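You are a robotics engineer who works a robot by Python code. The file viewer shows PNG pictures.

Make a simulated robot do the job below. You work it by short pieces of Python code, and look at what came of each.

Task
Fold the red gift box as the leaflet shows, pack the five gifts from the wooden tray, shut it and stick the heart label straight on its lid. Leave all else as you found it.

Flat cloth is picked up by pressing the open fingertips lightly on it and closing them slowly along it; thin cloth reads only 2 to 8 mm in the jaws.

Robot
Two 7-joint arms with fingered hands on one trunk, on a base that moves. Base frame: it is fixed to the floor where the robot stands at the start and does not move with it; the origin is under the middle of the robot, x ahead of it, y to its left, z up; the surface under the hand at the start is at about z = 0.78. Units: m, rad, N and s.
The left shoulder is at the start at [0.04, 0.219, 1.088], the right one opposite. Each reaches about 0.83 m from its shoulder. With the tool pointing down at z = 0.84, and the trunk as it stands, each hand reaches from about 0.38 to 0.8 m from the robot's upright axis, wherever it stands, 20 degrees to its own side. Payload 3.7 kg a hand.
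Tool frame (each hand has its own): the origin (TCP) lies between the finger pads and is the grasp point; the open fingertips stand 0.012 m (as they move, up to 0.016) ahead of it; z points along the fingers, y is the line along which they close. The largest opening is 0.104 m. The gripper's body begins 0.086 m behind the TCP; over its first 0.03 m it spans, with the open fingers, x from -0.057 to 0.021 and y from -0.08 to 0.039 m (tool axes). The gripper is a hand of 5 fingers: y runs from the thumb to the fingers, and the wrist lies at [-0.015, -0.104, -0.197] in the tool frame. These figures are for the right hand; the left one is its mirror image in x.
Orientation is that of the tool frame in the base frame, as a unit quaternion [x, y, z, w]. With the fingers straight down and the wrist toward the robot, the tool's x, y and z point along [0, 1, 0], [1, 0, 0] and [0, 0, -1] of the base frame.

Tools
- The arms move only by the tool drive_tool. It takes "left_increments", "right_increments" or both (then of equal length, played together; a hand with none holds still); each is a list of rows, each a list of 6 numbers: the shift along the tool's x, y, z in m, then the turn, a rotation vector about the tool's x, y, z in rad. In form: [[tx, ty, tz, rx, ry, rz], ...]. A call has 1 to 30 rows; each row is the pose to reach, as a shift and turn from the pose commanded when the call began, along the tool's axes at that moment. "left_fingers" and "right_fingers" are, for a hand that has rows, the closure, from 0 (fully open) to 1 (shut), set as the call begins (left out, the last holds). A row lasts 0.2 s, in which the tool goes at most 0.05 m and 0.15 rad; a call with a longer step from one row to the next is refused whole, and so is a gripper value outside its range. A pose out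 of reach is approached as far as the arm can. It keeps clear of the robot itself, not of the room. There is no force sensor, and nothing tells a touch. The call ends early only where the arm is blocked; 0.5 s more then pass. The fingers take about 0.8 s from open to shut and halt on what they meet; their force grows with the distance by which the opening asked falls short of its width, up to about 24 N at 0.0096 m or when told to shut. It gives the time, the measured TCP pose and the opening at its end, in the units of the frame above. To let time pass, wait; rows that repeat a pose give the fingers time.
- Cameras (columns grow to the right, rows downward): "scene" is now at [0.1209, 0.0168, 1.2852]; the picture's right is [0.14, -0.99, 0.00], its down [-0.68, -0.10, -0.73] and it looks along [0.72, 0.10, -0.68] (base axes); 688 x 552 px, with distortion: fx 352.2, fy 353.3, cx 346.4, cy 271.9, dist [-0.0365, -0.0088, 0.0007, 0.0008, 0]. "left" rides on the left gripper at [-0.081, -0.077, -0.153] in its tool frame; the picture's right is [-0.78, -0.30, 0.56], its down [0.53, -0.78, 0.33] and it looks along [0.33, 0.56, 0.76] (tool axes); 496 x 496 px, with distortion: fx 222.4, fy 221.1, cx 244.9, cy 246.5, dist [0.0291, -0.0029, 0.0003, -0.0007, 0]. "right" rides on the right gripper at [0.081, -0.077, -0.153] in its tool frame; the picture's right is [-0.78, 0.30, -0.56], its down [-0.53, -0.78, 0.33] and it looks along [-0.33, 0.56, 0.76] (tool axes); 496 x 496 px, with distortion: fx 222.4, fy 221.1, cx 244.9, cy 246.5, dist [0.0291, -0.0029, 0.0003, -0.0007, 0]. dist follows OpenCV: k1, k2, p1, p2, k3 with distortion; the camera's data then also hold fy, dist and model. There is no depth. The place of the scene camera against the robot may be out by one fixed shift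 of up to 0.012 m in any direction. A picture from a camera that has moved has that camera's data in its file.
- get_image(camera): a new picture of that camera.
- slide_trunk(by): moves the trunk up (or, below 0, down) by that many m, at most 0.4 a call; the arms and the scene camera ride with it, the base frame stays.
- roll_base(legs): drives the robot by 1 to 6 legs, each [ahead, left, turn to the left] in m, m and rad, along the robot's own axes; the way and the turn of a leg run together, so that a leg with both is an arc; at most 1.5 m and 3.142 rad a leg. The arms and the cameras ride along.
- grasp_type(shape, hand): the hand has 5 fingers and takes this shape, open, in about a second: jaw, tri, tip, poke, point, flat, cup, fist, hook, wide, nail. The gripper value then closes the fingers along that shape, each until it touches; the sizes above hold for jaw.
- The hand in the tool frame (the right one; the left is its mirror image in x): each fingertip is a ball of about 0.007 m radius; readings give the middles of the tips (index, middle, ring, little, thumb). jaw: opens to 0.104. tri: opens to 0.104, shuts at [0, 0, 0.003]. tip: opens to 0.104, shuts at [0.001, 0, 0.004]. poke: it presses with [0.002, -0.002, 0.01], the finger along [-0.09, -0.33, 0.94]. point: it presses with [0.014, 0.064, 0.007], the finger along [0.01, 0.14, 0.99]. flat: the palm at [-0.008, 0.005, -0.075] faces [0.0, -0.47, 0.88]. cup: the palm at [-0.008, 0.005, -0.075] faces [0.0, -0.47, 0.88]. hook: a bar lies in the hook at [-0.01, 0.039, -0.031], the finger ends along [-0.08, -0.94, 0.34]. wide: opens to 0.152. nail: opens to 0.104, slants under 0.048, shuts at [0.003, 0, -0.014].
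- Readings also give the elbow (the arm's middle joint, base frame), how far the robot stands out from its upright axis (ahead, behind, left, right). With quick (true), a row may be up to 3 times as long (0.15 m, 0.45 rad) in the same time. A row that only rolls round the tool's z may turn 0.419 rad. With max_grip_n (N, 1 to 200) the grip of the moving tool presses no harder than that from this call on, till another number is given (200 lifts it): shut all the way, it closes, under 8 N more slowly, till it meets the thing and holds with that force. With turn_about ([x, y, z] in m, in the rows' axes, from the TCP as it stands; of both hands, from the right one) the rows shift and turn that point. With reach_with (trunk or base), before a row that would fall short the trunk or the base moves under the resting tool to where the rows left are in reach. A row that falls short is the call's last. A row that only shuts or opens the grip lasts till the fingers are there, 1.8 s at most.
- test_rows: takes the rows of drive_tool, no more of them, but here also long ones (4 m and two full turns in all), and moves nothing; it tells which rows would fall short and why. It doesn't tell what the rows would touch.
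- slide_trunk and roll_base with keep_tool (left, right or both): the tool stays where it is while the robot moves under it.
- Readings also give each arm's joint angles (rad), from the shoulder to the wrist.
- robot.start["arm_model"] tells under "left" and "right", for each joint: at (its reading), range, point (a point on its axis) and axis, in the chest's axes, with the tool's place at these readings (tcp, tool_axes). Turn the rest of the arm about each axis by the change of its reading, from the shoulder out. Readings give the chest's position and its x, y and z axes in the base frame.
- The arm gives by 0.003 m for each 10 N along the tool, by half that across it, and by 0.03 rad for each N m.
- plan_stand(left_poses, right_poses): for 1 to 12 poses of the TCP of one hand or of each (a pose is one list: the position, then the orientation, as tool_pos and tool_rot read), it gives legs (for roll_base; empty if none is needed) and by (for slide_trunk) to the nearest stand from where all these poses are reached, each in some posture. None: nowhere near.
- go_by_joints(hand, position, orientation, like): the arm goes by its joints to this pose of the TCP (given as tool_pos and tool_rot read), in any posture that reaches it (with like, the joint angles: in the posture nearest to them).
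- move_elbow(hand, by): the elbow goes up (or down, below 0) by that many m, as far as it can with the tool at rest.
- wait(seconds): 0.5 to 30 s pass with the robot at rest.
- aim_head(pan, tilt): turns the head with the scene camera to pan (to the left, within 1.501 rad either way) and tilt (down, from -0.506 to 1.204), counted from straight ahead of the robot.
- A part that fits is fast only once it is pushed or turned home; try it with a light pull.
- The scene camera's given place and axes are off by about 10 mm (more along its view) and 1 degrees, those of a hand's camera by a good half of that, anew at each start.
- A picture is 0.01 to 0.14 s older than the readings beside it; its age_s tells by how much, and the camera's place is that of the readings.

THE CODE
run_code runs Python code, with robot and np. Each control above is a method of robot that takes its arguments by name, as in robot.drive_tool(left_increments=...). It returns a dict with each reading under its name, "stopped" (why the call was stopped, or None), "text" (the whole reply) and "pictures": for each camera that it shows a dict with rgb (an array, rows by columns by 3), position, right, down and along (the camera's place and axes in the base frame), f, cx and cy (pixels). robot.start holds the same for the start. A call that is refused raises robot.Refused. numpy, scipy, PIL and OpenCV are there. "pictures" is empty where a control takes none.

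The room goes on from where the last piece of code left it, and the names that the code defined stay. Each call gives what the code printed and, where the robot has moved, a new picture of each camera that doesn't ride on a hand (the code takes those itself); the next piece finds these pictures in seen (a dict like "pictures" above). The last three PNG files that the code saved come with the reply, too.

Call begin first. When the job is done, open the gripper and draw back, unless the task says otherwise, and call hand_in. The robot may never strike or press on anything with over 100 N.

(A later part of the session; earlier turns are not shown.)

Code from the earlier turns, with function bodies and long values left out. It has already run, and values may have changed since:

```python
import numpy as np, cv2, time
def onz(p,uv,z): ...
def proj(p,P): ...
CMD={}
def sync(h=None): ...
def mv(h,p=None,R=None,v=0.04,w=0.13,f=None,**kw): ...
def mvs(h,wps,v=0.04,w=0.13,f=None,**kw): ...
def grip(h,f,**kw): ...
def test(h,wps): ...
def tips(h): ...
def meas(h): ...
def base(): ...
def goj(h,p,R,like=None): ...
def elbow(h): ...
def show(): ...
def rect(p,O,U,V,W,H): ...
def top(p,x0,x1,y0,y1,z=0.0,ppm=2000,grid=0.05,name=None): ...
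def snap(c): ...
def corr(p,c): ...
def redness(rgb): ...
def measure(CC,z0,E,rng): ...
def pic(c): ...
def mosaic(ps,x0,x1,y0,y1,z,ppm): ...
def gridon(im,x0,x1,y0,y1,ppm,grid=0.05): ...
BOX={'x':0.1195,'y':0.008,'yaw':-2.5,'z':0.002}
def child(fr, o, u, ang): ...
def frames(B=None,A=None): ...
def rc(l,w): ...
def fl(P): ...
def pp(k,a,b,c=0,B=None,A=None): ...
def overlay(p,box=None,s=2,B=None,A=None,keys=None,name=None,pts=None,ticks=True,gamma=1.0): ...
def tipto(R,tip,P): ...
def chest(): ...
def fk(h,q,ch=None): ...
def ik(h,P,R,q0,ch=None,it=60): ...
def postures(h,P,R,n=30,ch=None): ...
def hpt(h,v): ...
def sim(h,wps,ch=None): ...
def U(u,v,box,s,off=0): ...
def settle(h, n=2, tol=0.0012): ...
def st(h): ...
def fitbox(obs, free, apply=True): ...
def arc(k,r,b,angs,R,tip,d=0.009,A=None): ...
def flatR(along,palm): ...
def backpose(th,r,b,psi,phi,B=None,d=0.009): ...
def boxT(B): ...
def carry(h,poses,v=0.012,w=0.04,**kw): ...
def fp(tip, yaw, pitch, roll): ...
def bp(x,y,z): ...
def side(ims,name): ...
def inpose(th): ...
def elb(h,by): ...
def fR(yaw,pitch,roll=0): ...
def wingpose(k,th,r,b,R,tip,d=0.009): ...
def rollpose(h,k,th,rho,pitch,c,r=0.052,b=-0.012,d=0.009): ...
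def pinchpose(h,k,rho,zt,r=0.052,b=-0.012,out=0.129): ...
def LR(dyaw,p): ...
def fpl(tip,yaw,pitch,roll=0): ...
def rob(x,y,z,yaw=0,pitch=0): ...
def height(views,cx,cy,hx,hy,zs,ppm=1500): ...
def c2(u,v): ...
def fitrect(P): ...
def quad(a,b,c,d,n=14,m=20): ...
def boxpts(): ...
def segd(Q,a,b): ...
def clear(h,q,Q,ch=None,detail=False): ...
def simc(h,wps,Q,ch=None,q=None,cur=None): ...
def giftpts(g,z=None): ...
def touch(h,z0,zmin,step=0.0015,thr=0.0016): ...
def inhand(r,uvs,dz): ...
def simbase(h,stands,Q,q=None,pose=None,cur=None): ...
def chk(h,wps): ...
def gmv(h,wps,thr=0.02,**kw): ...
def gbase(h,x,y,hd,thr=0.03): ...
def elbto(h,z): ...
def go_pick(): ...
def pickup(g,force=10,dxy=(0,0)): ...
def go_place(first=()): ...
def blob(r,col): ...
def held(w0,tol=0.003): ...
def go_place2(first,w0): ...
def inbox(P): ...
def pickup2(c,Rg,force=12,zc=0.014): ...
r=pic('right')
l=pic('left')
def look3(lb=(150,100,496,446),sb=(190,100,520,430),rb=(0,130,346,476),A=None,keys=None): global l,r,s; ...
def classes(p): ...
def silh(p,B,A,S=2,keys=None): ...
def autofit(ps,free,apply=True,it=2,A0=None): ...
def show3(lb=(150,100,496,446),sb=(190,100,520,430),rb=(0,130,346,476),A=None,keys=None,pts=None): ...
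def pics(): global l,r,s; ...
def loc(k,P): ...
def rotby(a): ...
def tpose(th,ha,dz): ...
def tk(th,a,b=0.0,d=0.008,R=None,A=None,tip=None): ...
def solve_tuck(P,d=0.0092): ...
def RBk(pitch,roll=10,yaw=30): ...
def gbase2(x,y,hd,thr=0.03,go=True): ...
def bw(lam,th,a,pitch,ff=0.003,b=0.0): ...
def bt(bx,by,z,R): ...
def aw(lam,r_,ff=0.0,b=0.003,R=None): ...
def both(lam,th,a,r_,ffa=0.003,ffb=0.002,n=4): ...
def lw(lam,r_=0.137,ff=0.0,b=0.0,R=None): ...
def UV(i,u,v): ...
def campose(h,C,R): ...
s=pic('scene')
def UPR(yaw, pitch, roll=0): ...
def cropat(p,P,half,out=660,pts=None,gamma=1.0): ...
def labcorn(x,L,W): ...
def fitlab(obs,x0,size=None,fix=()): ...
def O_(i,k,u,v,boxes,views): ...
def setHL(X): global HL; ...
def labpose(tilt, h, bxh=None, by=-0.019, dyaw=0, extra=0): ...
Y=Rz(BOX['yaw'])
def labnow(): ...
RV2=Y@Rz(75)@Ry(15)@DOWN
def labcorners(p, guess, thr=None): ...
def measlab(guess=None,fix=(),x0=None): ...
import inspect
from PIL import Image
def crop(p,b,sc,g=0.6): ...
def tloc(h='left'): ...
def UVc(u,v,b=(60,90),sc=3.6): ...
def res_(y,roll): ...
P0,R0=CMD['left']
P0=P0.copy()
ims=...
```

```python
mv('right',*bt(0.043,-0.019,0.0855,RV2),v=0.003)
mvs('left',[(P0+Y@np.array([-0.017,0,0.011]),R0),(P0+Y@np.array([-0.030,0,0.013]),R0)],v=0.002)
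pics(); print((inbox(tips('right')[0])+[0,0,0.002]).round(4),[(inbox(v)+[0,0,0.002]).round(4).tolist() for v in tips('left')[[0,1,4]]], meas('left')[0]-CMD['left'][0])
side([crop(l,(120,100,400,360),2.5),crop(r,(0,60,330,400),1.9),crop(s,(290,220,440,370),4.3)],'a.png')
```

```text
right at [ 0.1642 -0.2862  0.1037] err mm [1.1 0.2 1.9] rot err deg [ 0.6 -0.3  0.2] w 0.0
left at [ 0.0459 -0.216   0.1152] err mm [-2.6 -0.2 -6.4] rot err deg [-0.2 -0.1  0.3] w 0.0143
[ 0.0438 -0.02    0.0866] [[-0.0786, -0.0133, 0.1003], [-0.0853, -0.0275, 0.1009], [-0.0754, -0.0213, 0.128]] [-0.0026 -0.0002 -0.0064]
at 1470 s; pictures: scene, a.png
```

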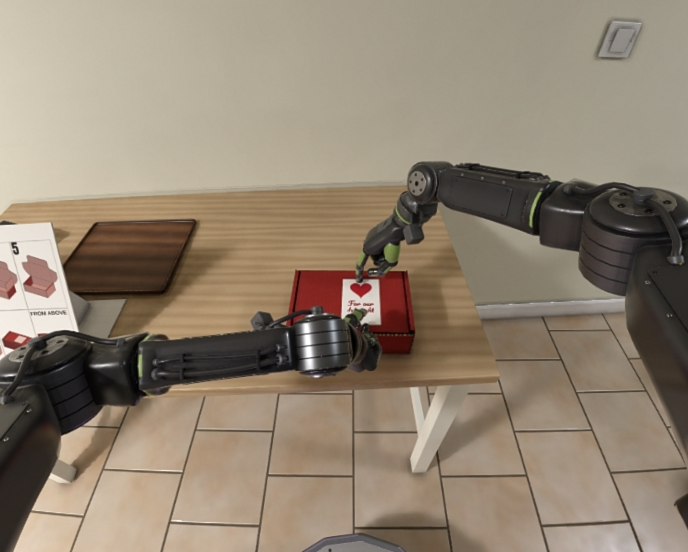

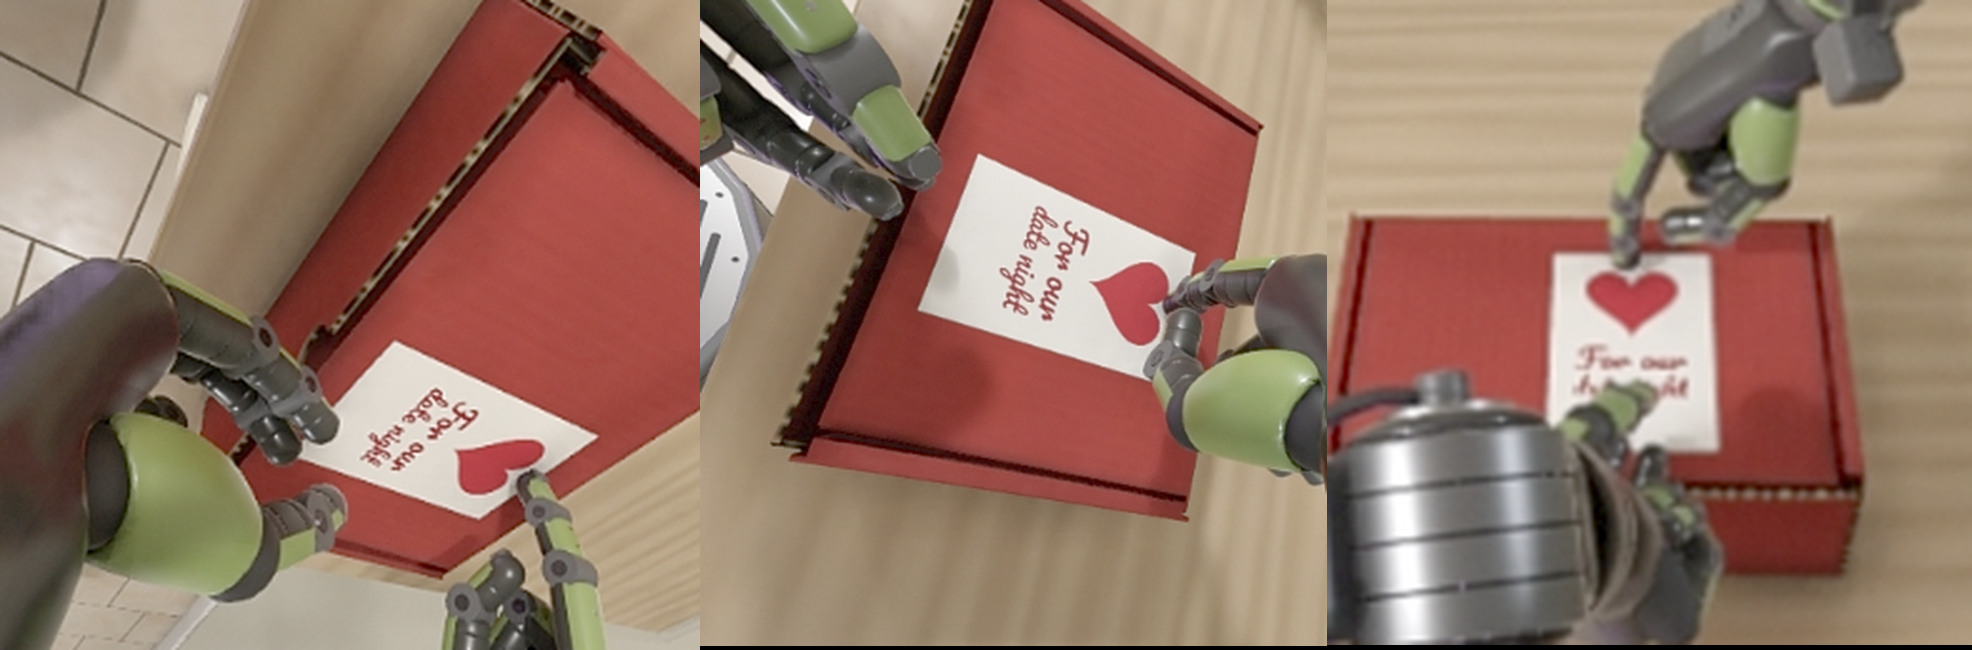

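```python
sync('left')
p,R=meas('left')
mvs('left',[(p+np.array([0,0,0.012]),R),(p+Y@np.array([-0.045,0.0,0.02]),R)],v=0.008)
pics(); print((inbox(tips('right')[0])+[0,0,0.002]).round(4),[(inbox(v)+[0,0,0.002]).round(4).tolist() for v in tips('left')[[0,1,4]]], meas('left')[0]-CMD['left'][0])
show3(lb=(100,60,440,400),rb=(0,60,330,390))
side([crop(l,(120,100,420,400),2.2),crop(r,(0,60,330,400),1.9),crop(s,(280,220,440,380),4.1)],'b.png')
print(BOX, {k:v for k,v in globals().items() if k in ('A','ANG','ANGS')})
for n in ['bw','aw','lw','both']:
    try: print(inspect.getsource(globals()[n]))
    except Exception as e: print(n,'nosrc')
```

```text
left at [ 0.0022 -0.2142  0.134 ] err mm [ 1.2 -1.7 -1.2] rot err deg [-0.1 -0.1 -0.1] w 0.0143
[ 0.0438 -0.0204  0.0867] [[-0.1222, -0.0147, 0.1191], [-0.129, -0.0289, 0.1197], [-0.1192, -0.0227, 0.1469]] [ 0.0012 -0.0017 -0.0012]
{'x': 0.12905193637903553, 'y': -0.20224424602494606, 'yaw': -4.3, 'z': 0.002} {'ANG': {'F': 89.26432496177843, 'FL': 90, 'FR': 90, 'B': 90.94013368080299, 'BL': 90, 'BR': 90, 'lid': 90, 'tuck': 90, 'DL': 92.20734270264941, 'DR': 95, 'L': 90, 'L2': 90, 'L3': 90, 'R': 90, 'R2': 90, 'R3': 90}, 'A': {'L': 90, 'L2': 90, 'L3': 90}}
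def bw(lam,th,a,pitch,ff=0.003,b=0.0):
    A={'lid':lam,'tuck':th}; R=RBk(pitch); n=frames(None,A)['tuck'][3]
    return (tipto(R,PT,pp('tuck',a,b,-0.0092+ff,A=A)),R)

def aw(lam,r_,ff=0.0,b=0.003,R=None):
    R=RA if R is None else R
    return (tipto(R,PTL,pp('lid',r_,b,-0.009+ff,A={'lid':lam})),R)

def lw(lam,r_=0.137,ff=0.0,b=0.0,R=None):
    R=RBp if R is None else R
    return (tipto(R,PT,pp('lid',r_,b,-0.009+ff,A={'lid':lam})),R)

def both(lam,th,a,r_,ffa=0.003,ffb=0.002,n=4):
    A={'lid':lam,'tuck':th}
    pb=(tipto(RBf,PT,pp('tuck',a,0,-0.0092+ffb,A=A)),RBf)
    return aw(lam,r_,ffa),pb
at 1472 s; pictures: scene, a.png, b.png
```

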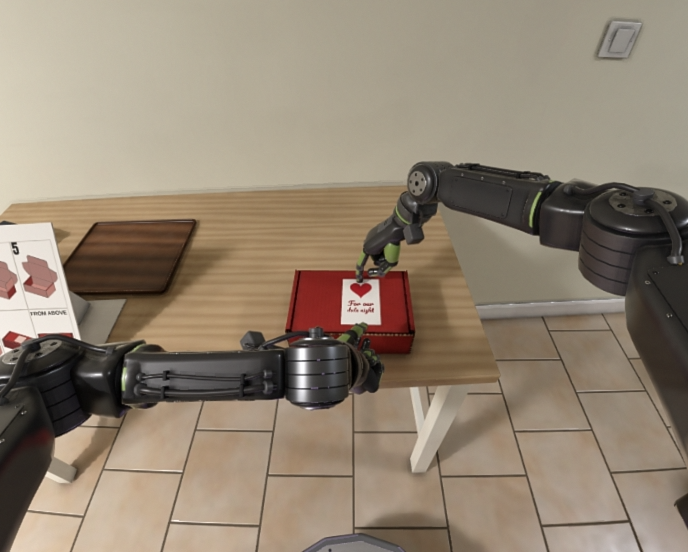

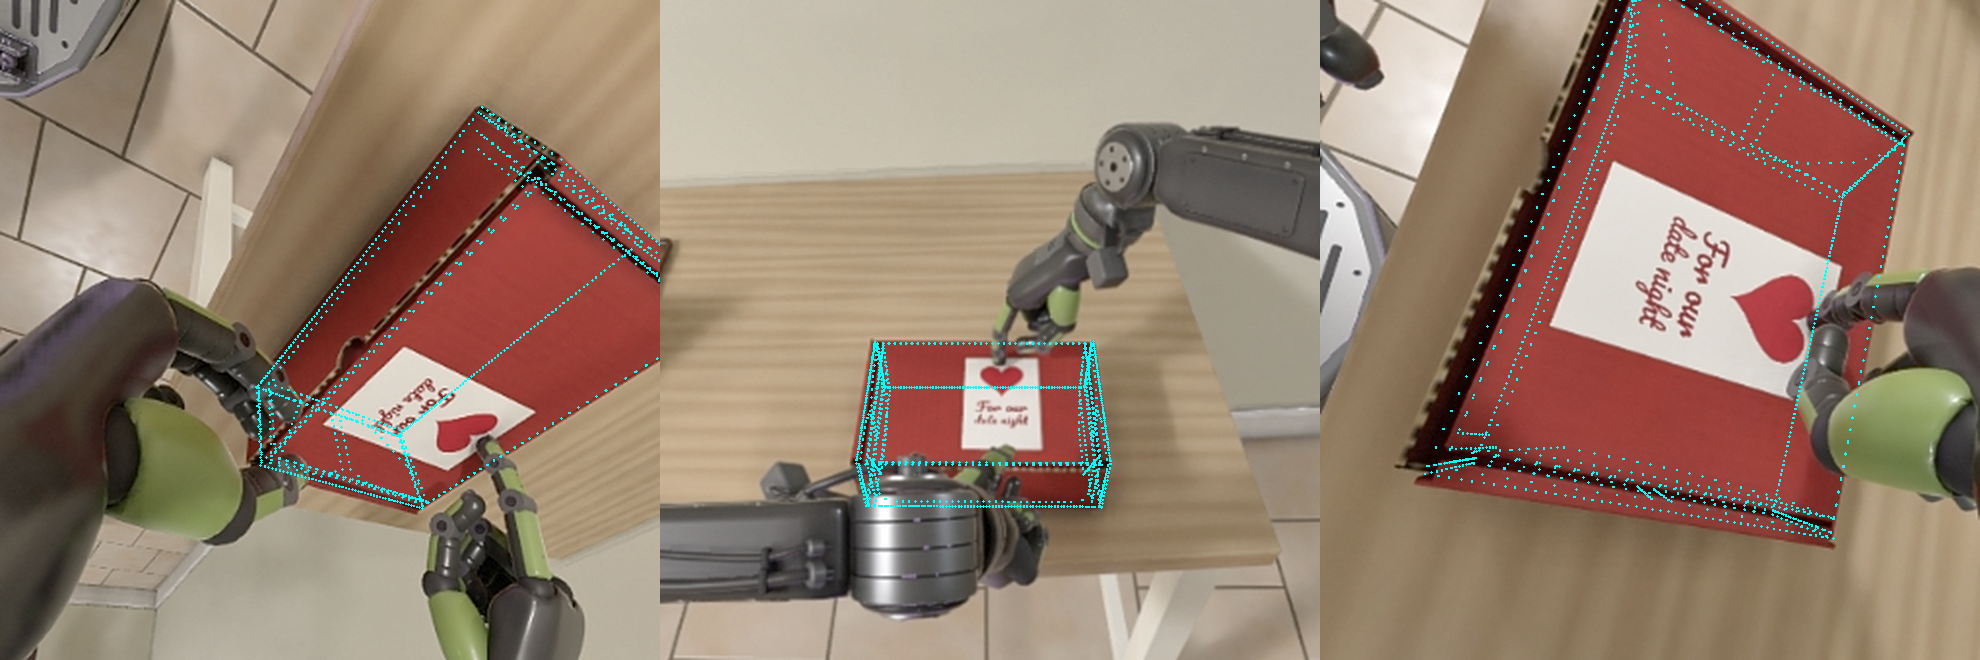

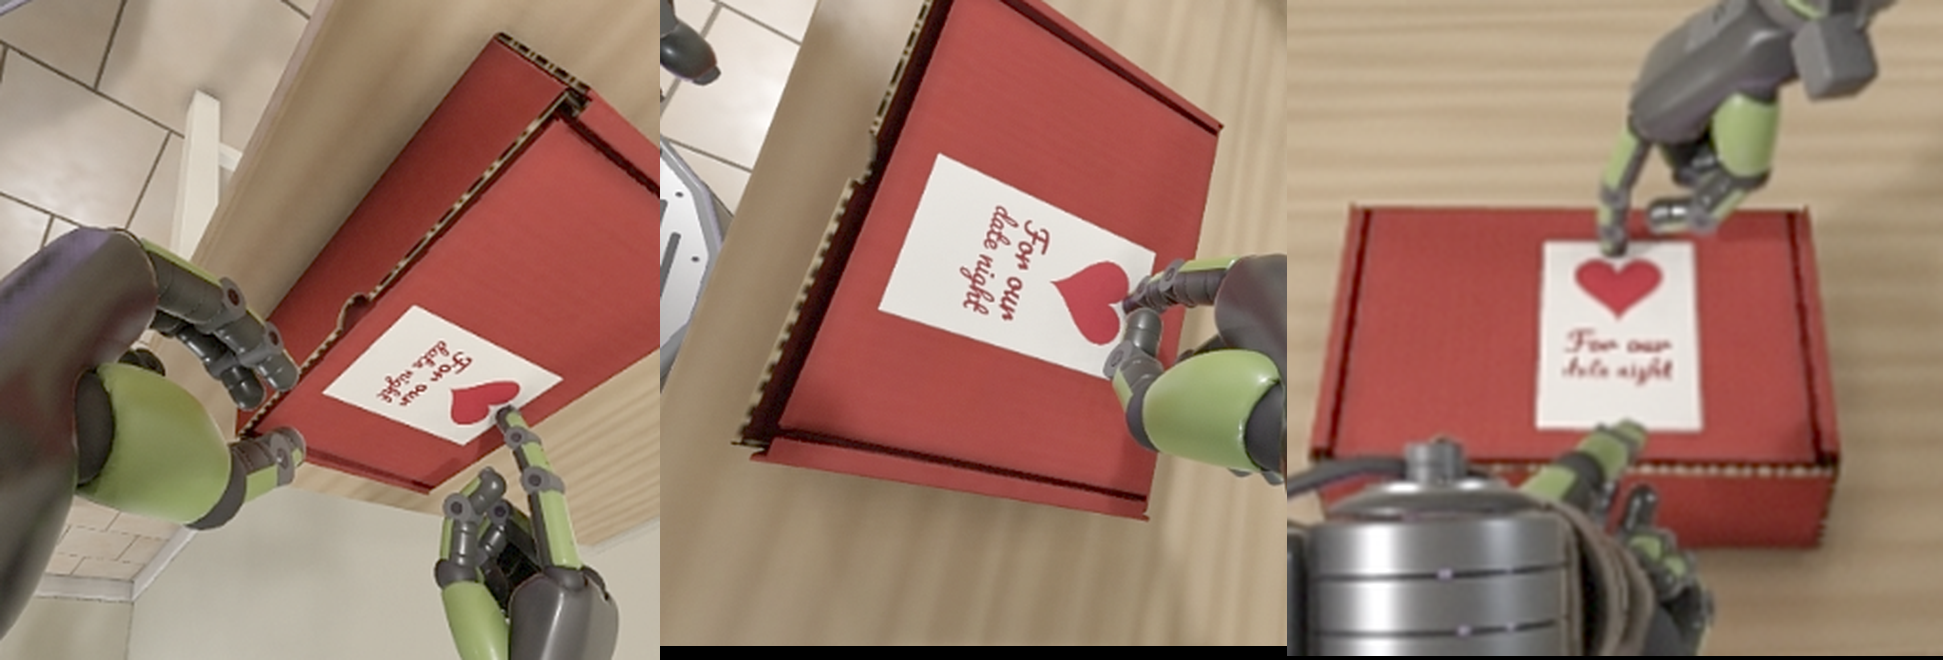

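```python
print({k:v for k,v in frames(None,{'F':90}).items() if k=='F'})
try:
    print([inbox(pp('F',a,0,c,A={'F':90})).round(4) for a in (0,0.06,0.075) for c in (0,)])
except Exception as e: print(e)
for uv in [(735,443),(752,458),(780,430)]:
    print(inbox(onz(r,np.array([(uv[0]-660)/1.9,60+uv[1]/1.9]),0.078)).round(4))
grip('left',1.0,max_grip_n=5)
p,R=meas('left'); TL=tloc('left'); print(TL)
def lt(bx,by,z,R=R): return (bp(bx,by,z)-R@TL[4],R)   # thumb tip pose
print(test('left',[lt(-0.115,-0.03,0.11),lt(-0.105,-0.03,0.069),lt(-0.08,-0.03,0.069)]))
```

```text
{'F': (array([ 0.0508, -0.1964,  0.002 ]), array([-0.,  0.,  1.]), array([-0.075 , -0.9972,  0.    ]), array([ 0.9972, -0.075 ,  0.    ]))}
[array([-0.0785,  0.    ,  0.    ]), array([-0.0785,  0.    ,  0.06  ]), array([-0.0785,  0.    ,  0.075 ])]
[-0.0857 -0.1175  0.076 ]
[-0.0797 -0.1215  0.076 ]
[-0.0756 -0.111   0.076 ]
left at [ 0.0023 -0.2143  0.134 ] err mm [ 1.3 -1.9 -1.2] rot err deg [0. 0. 0.] w 0.0
[[-0.0087  0.0024  0.0039]
 [ 0.0086  0.0038  0.0039]
 [ 0.0245 -0.0066 -0.0559]
 [ 0.0369 -0.0079 -0.0617]
 [ 0.0005 -0.0057  0.0034]]
every row is in reach
left fingertips at the last pose, as now bent (base frame): [[0.614, -0.437, 0.839], [0.612, -0.455, 0.841], [0.555, -0.464, 0.868], [0.549, -0.475, 0.872], [0.615, -0.446, 0.849]]
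at 1473 s; pictures: scene
```

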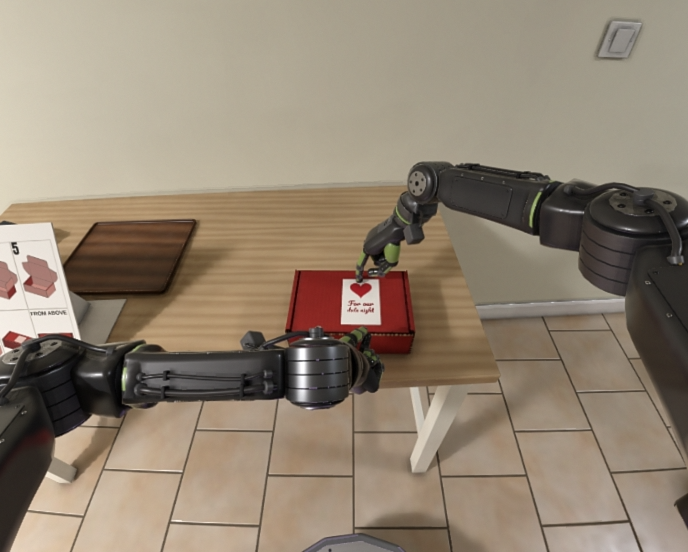

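```python
sync('left')
mvs('left',[lt(-0.118,-0.03,0.11),lt(-0.110,-0.03,0.072)],v=0.012)
def lrep():
    print('L tips',[(inbox(v)+[0,0,0.002]).round(4).tolist() for v in tips('left')[[0,1,4]]],'R',(inbox(tips('right')[0])+[0,0,0.002]).round(4))
settle('left'); lrep()
mv('left',*lt(-0.100,-0.03,0.069),v=0.004); settle('left'); lrep()
pics()
side([crop(l,(120,100,420,400),2.2),crop(r,(0,60,330,400),1.9),crop(s,(280,220,440,380),4.1)],'b.png')
```

```text
left at [ 0.0121 -0.2212  0.0685] err mm [-0.7  0.5  1. ] rot err deg [ 0.  -0.1  0.1] w 0.0
L tips [[-0.1091, -0.0219, 0.0636], [-0.1156, -0.038, 0.0634], [-0.1103, -0.0306, 0.072]] R [ 0.0422 -0.0185  0.0867]
left at [ 0.022  -0.223   0.0644] err mm [-0.8 -0.5 -0.1] rot err deg [0. 0. 0.] w 0.0
L tips [[-0.0994, -0.0219, 0.0604], [-0.1059, -0.0379, 0.0602], [-0.1006, -0.0305, 0.0688]] R [ 0.0422 -0.0181  0.087 ]
at 1478 s; pictures: scene, b.png
```

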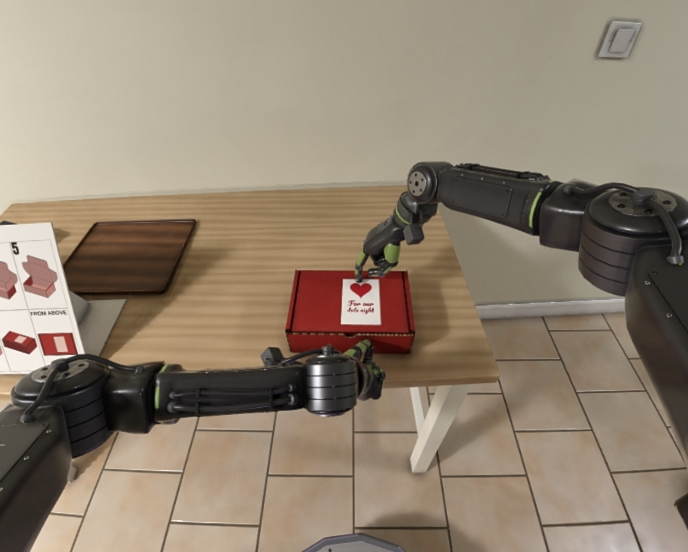

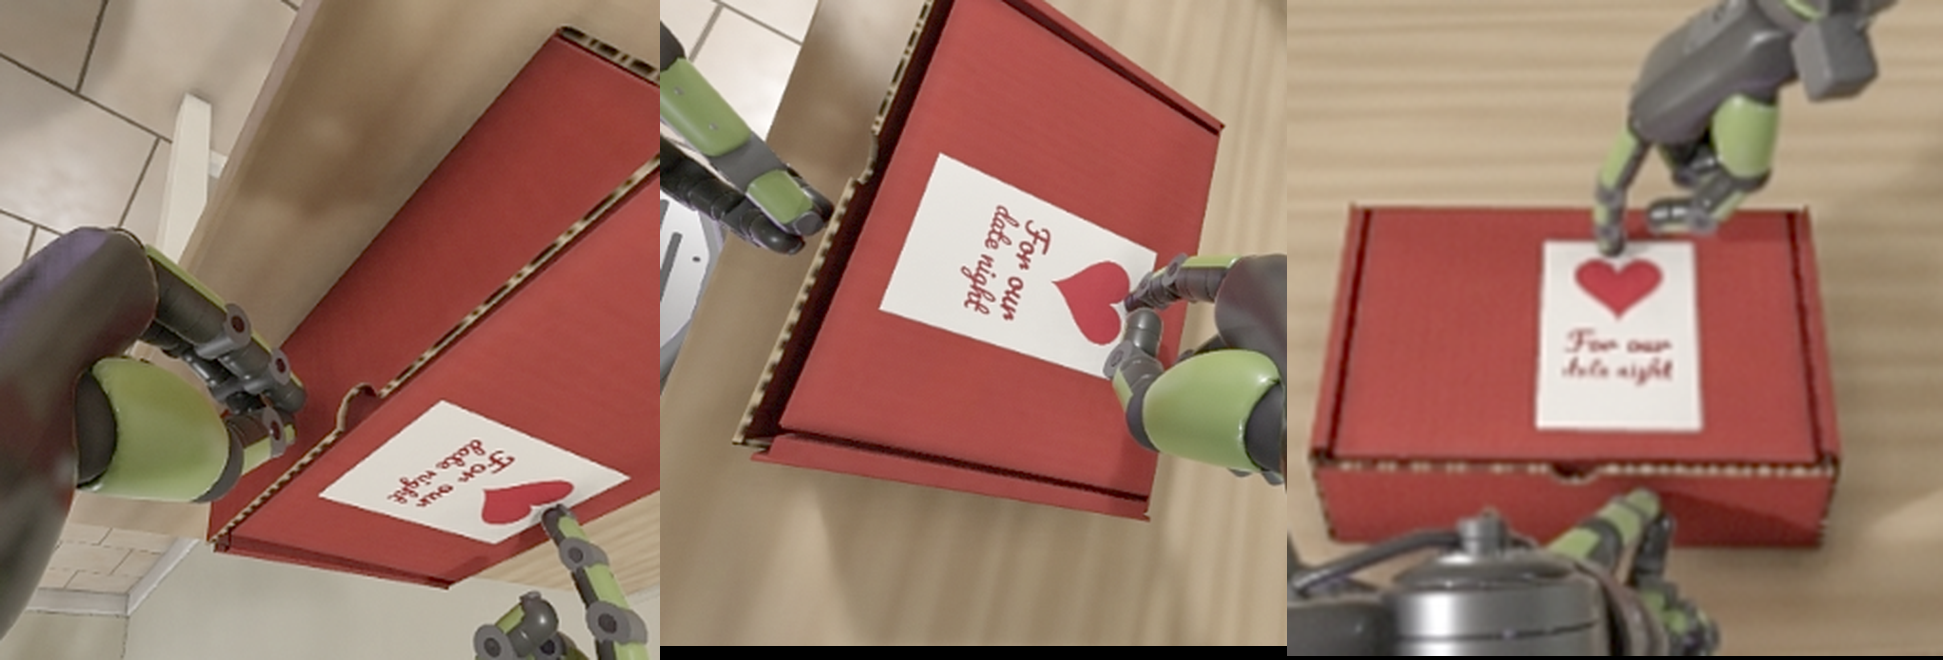

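```python
ims=[]
for bx in (-0.094,-0.090,-0.087):
    mv('left',*lt(bx,-0.03,0.069),v=0.002); lrep(); pics()
    ims.append(crop(r,(20,130,200,320),3.4))
side(ims,'a.png')
side([crop(l,(120,100,420,400),2.2),crop(r,(0,60,330,400),1.9),crop(s,(280,220,440,380),4.1)],'b.png')
```

```text
left at [ 0.0274 -0.2243  0.0638] err mm [-1.3 -1.4 -0.7] rot err deg [0. 0. 0.] w 0.0
L tips [[-0.0938, -0.0228, 0.0598], [-0.1003, -0.0389, 0.0596], [-0.0971, -0.0308, 0.0675]] R [ 0.0419 -0.0184  0.0864]
left at [ 0.0311 -0.2256  0.064 ] err mm [-1.6 -2.5 -0.5] rot err deg [0. 0. 0.] w 0.0
L tips [[-0.0901, -0.0239, 0.06], [-0.0966, -0.0399, 0.0598], [-0.0933, -0.0318, 0.0677]] R [ 0.0423 -0.0193  0.0875]
left at [ 0.0338 -0.224   0.0632] err mm [-1.9 -0.6 -1.3] rot err deg [0. 0. 0.] w 0.0
L tips [[-0.0875, -0.022, 0.0592], [-0.094, -0.0381, 0.059], [-0.09, -0.031, 0.0676]] R [ 0.0422 -0.0194  0.0874]
at 1480 s; pictures: scene, a.png, b.png
```

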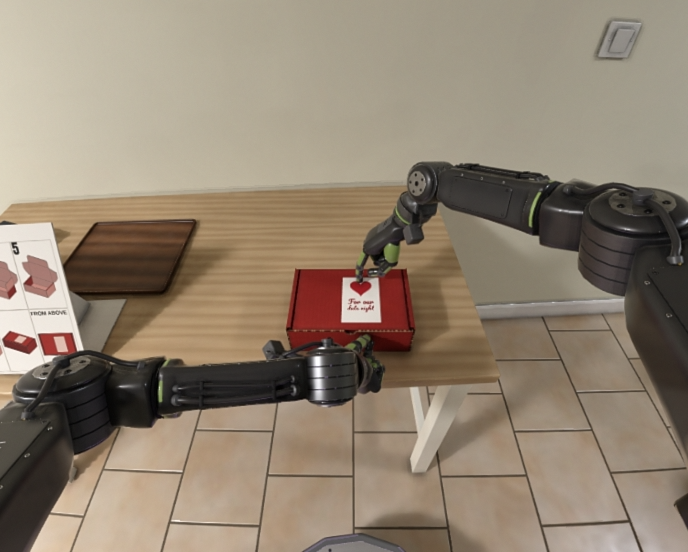

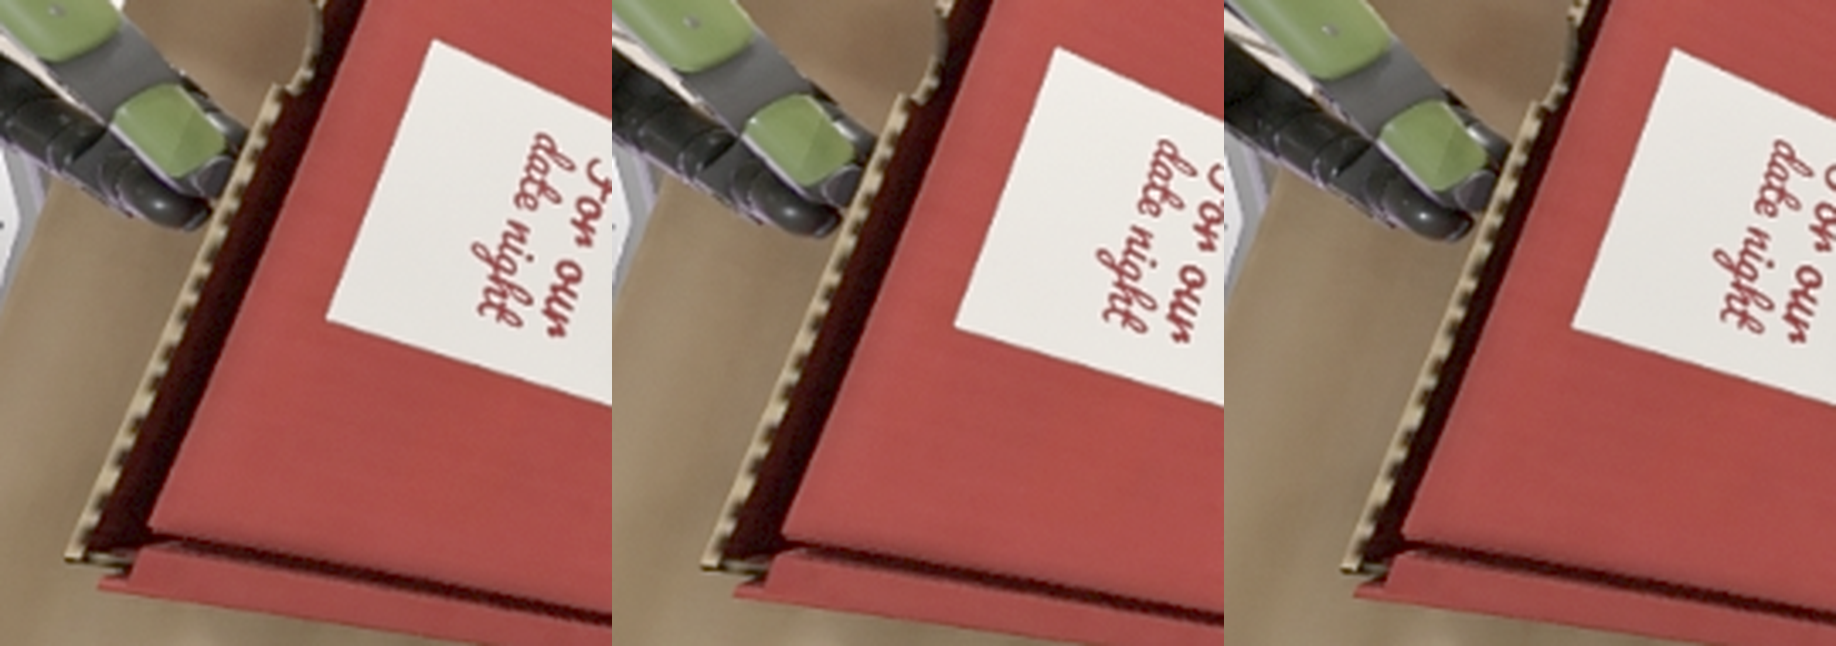

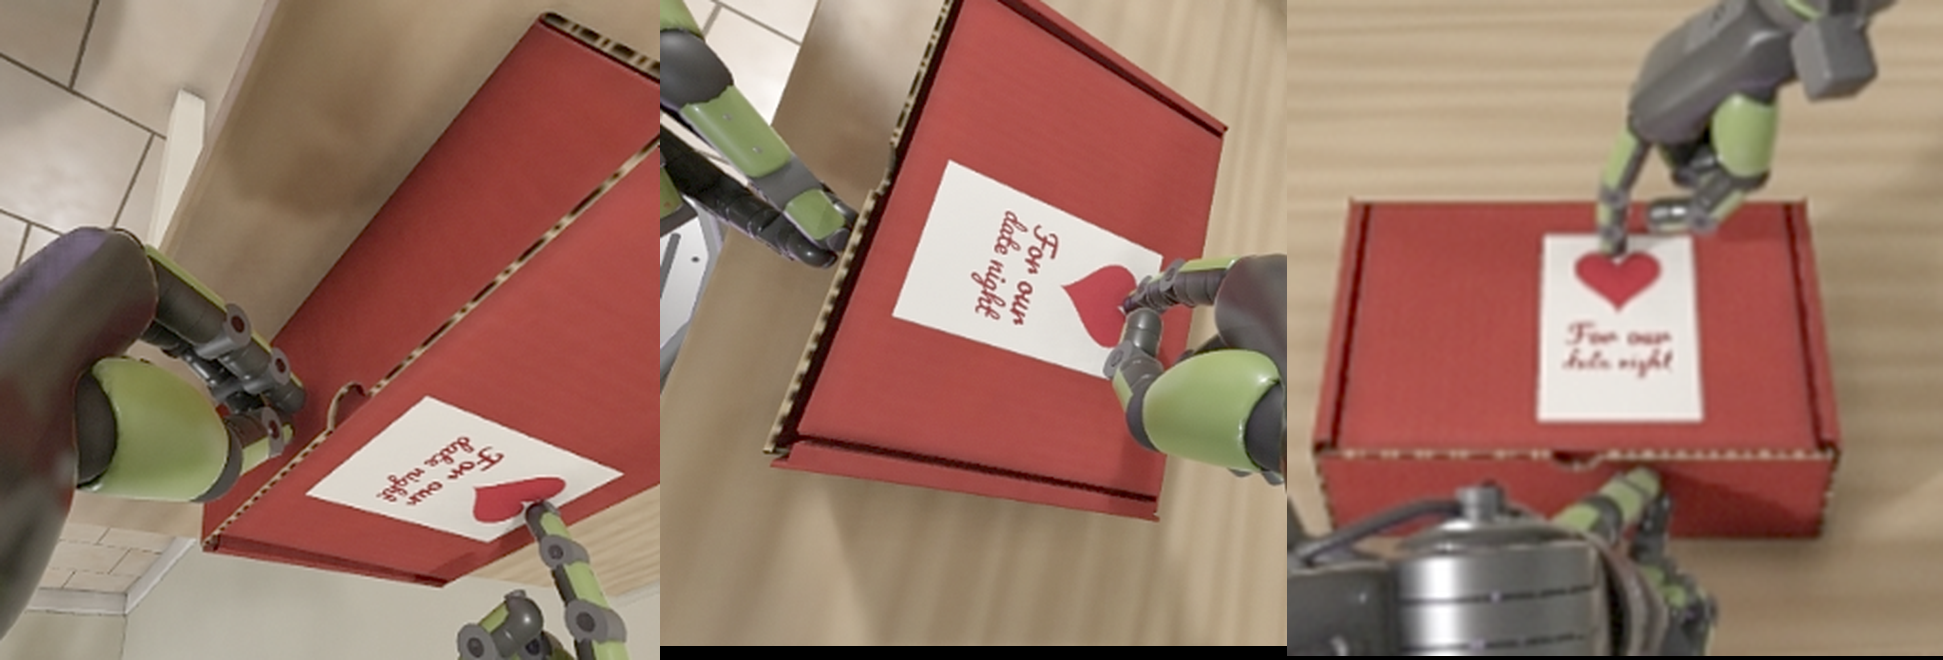

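```python
mv('right',*bt(0.043,-0.019,0.0830,RV2),v=0.002); lrep()
ims=[]
for bx in (-0.0845,-0.082):
    mv('left',*lt(bx,-0.03,0.069),v=0.002); lrep(); pics()
    ims.append(crop(r,(20,130,200,320),3.4))
mv('left',*lt(-0.10,-0.03,0.069),v=0.004); robot.wait(seconds=1.0); lrep(); pics()
ims.append(crop(r,(20,130,200,320),3.4))
side(ims,'a.png')
side([crop(l,(120,100,420,400),2.2),crop(r,(0,60,330,400),1.9),crop(s,(280,220,440,380),4.1)],'b.png')
```

```text
right at [ 0.1621 -0.2858  0.1027] err mm [-1.   0.7  3.4] rot err deg [ 0.3 -0.3 -0.1] w 0.0
L tips [[-0.0875, -0.022, 0.0593], [-0.094, -0.0381, 0.0591], [-0.09, -0.031, 0.0677]] R [ 0.0423 -0.0193  0.0873]
left at [ 0.0358 -0.2243  0.0645] err mm [-2.5 -0.7  0. ] rot err deg [ 0.   0.1 -0.1] w 0.0
L tips [[-0.0855, -0.0221, 0.0605], [-0.0921, -0.0382, 0.0603], [-0.0884, -0.03, 0.0686]] R [ 0.0446 -0.0181  0.0868]
left at [ 0.0377 -0.2251  0.0638] err mm [-3.  -1.3 -0.7] rot err deg [-0.   0.2 -0.2] w 0.0
L tips [[-0.0835, -0.0228, 0.0598], [-0.0901, -0.0389, 0.0596], [-0.0864, -0.0307, 0.0679]] R [ 0.0447 -0.0192  0.0871]
left at [ 0.0226 -0.2257  0.0647] err mm [-0.2 -3.3  0.2] rot err deg [0. 0. 0.] w 0.0
L tips [[-0.0986, -0.0246, 0.0607], [-0.1051, -0.0407, 0.0605], [-0.1014, -0.0325, 0.0688]] R [ 0.0451 -0.019   0.0867]
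at 1485 s; pictures: scene, a.png, b.png
```

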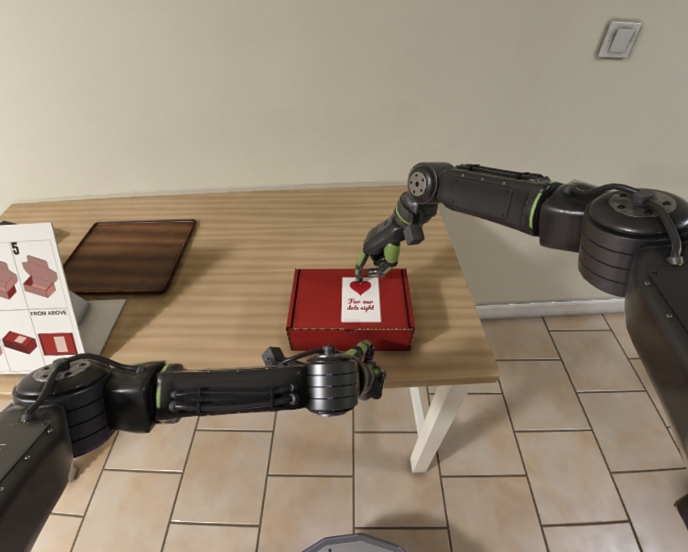

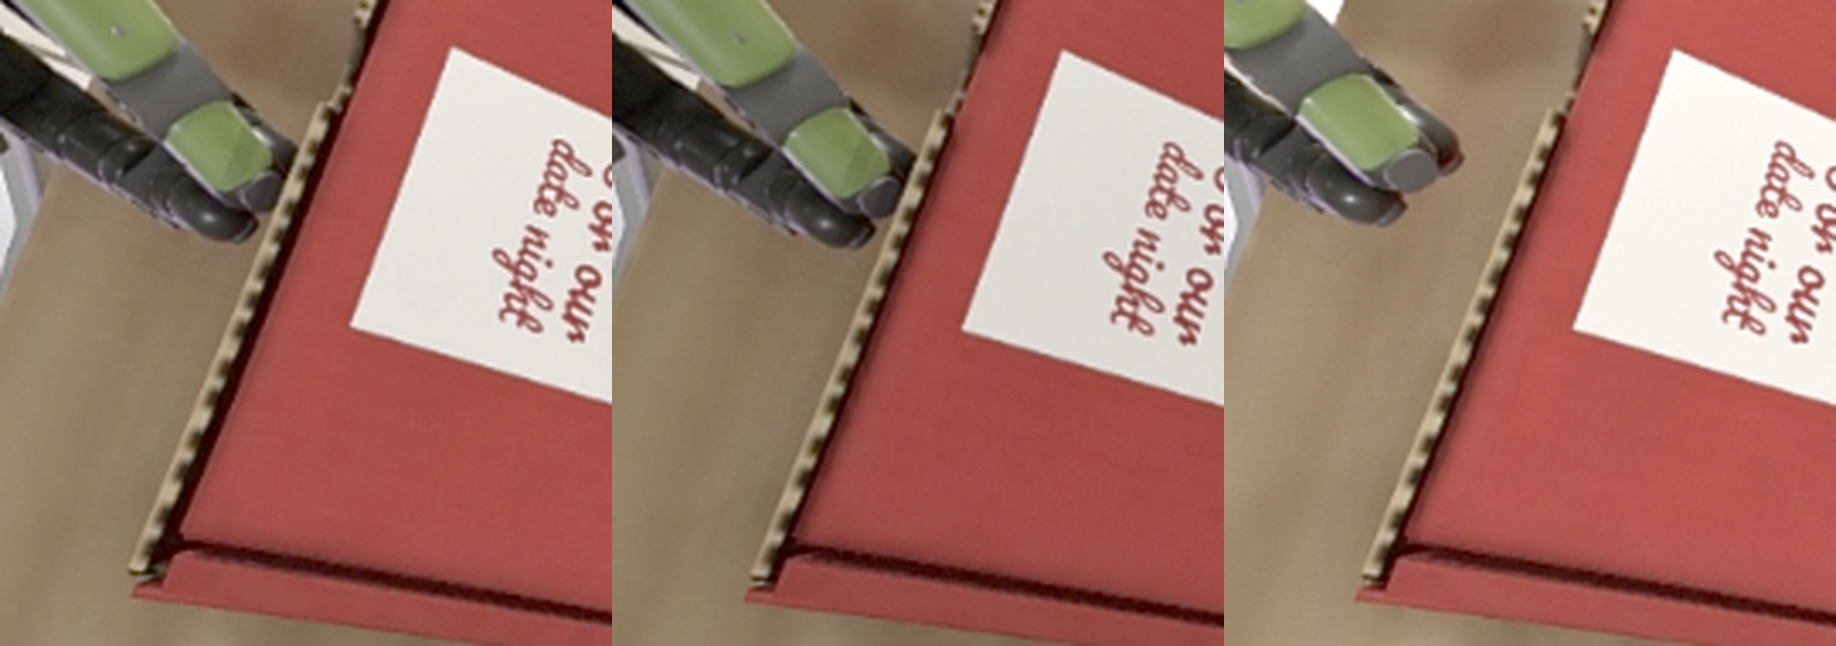

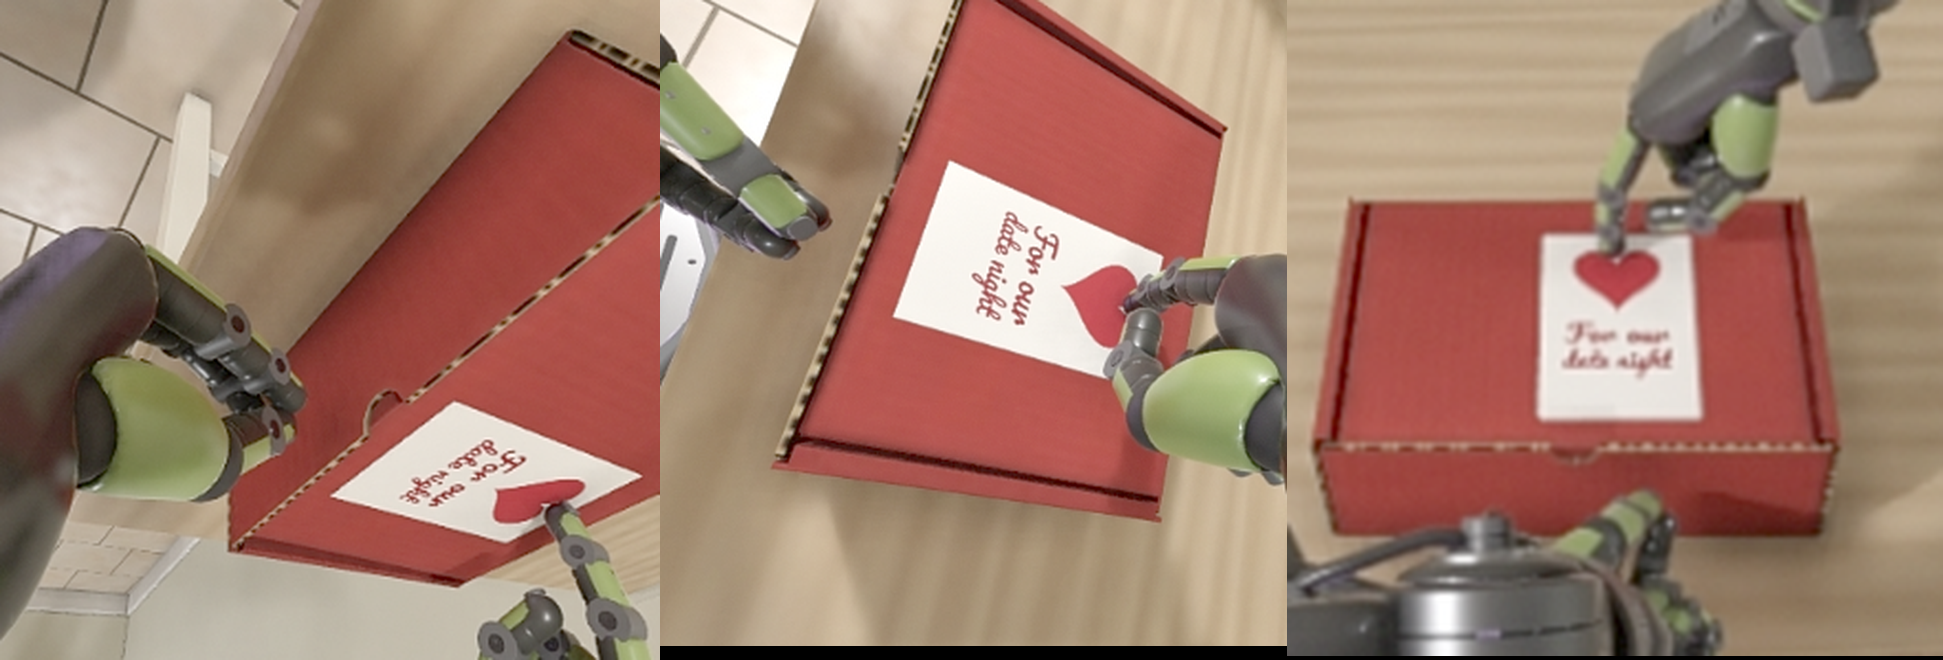

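```python
sync('left'); p,R=meas('left')
mvs('left',[(p+Y@np.array([-0.02,0,0.01]),R),(p+Y@np.array([-0.05,0.06,0.06]),R)],v=0.02)
sync('right')
mvs('right',[bt(0.045,-0.019,0.11,RV2),bt(0.085,-0.025,0.14,RV2)],v=0.012)
robot.wait(seconds=1.0); pics()
b0=dict(BOX)
autofit([r],['x','y','yaw'])
print(b0,BOX)
G=np.array([bp(x,y,z) for x,y,z in [(-0.059,-0.057,0.075),(-0.059,0.018,0.075),(0.055,0.018,0.078),(0.055,-0.057,0.078)]])
X,C=measlab(guess=G,x0=np.r_[G.mean(0),-4.5,-1,0])
show3(lb=(100,60,440,400),rb=(15,44,295,324))
```

```text
left at [-0.0221 -0.1604  0.1237] err mm [ 0.4  1.5 -1. ] rot err deg [ 0.  -0.   0.2] w 0.0
right at [ 0.2032 -0.2941  0.154 ] err mm [-1.4  1.5 -2.3] rot err deg [-0.3  0.6  0.2] w 0.0002
{'x': 0.1379, 'y': -0.2044, 'yaw': -3.953} cost 2576
{'x': 0.12905193637903553, 'y': -0.20224424602494606, 'yaw': -4.3, 'z': 0.002} {'x': 0.1379261616414278, 'y': -0.20440268735957093, 'yaw': -3.952967630660795, 'z': 0.002}
label [ 0.1297 -0.2224  0.077  -4.1677 -1.8444  1.0447] [0.1143 0.0759] rms 0.11 0.2
corners in box frame {'nt': [-0.0642, -0.0562, 0.0745], 'ft': [-0.0639, 0.0197, 0.0759], 'fh': [0.0503, 0.0192, 0.0796], 'nh': [0.0501, -0.0567, 0.0782]} dyaw -0.21
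at 1491 s; pictures: scene, a.png
```

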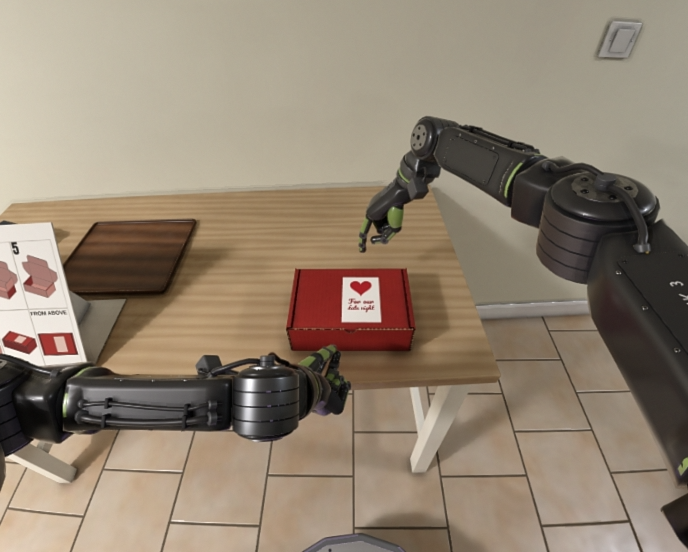

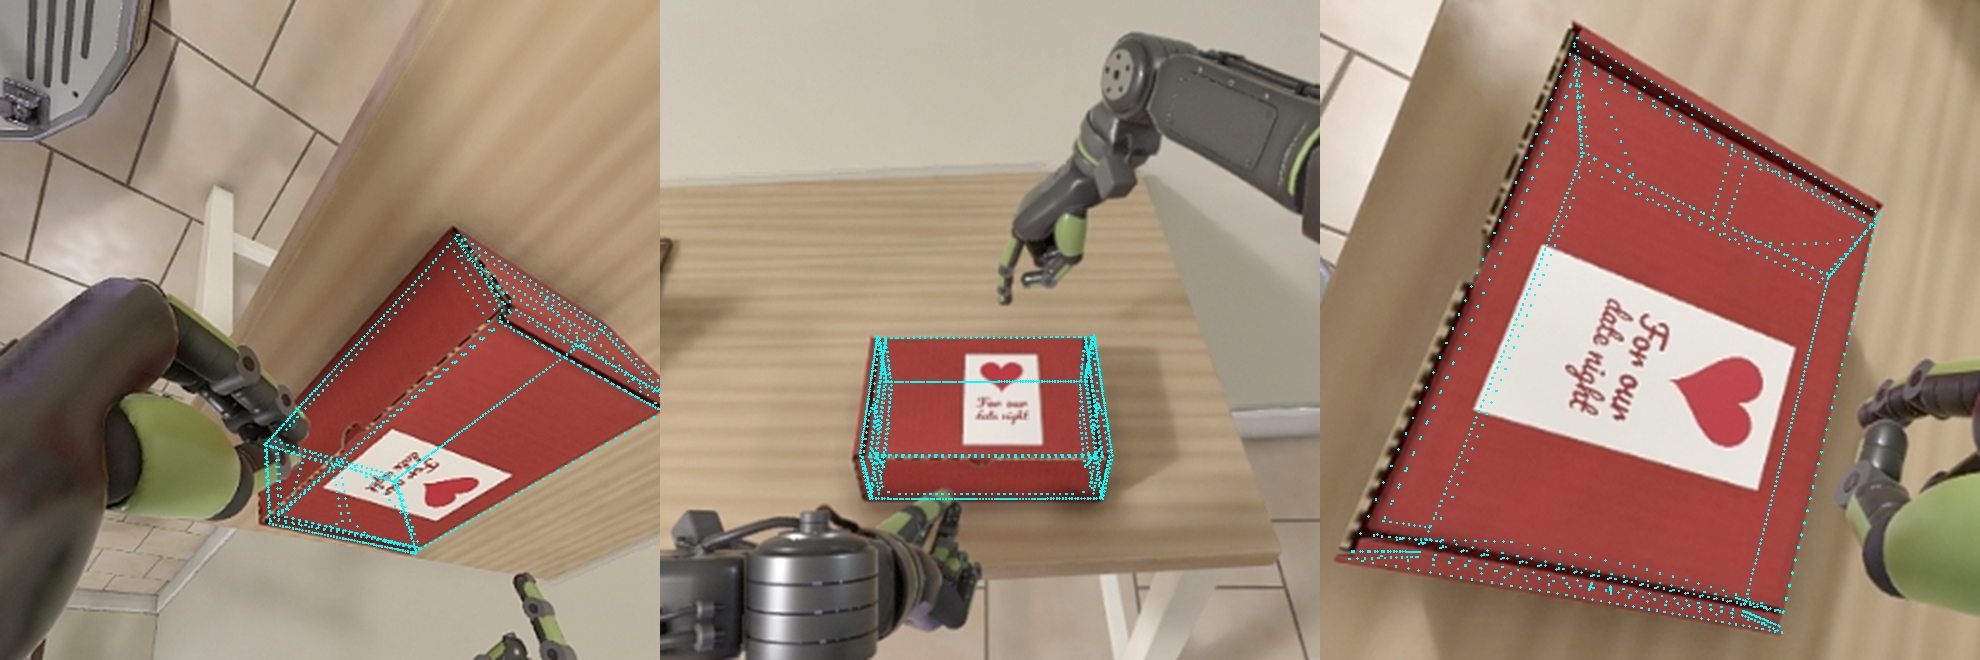

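```python
def topview(p,z=0.0765,sc=4000):
    bys=np.arange(0.14,-0.14,-1/sc); bxs=np.arange(0.10,-0.10,-1/sc); BY,BX=np.meshgrid(bys,bxs)
    o,Rb=boxT(BOX); P=o+np.stack([BX,BY,0*BX],-1).reshape(-1,3)@Rb.T; P[:,2]=z+0.02*BX.ravel()
    uv=proj(p,P).reshape(BX.shape+(2,)).astype(np.float32)
    im=cv2.remap(p['rgb'],uv[...,0],uv[...,1],cv2.INTER_CUBIC); return Image.fromarray((255*(im/255.)**0.7).astype(np.uint8))
topview(r).save('a.png')
```

```text
at 1491 s; pictures: a.png
```

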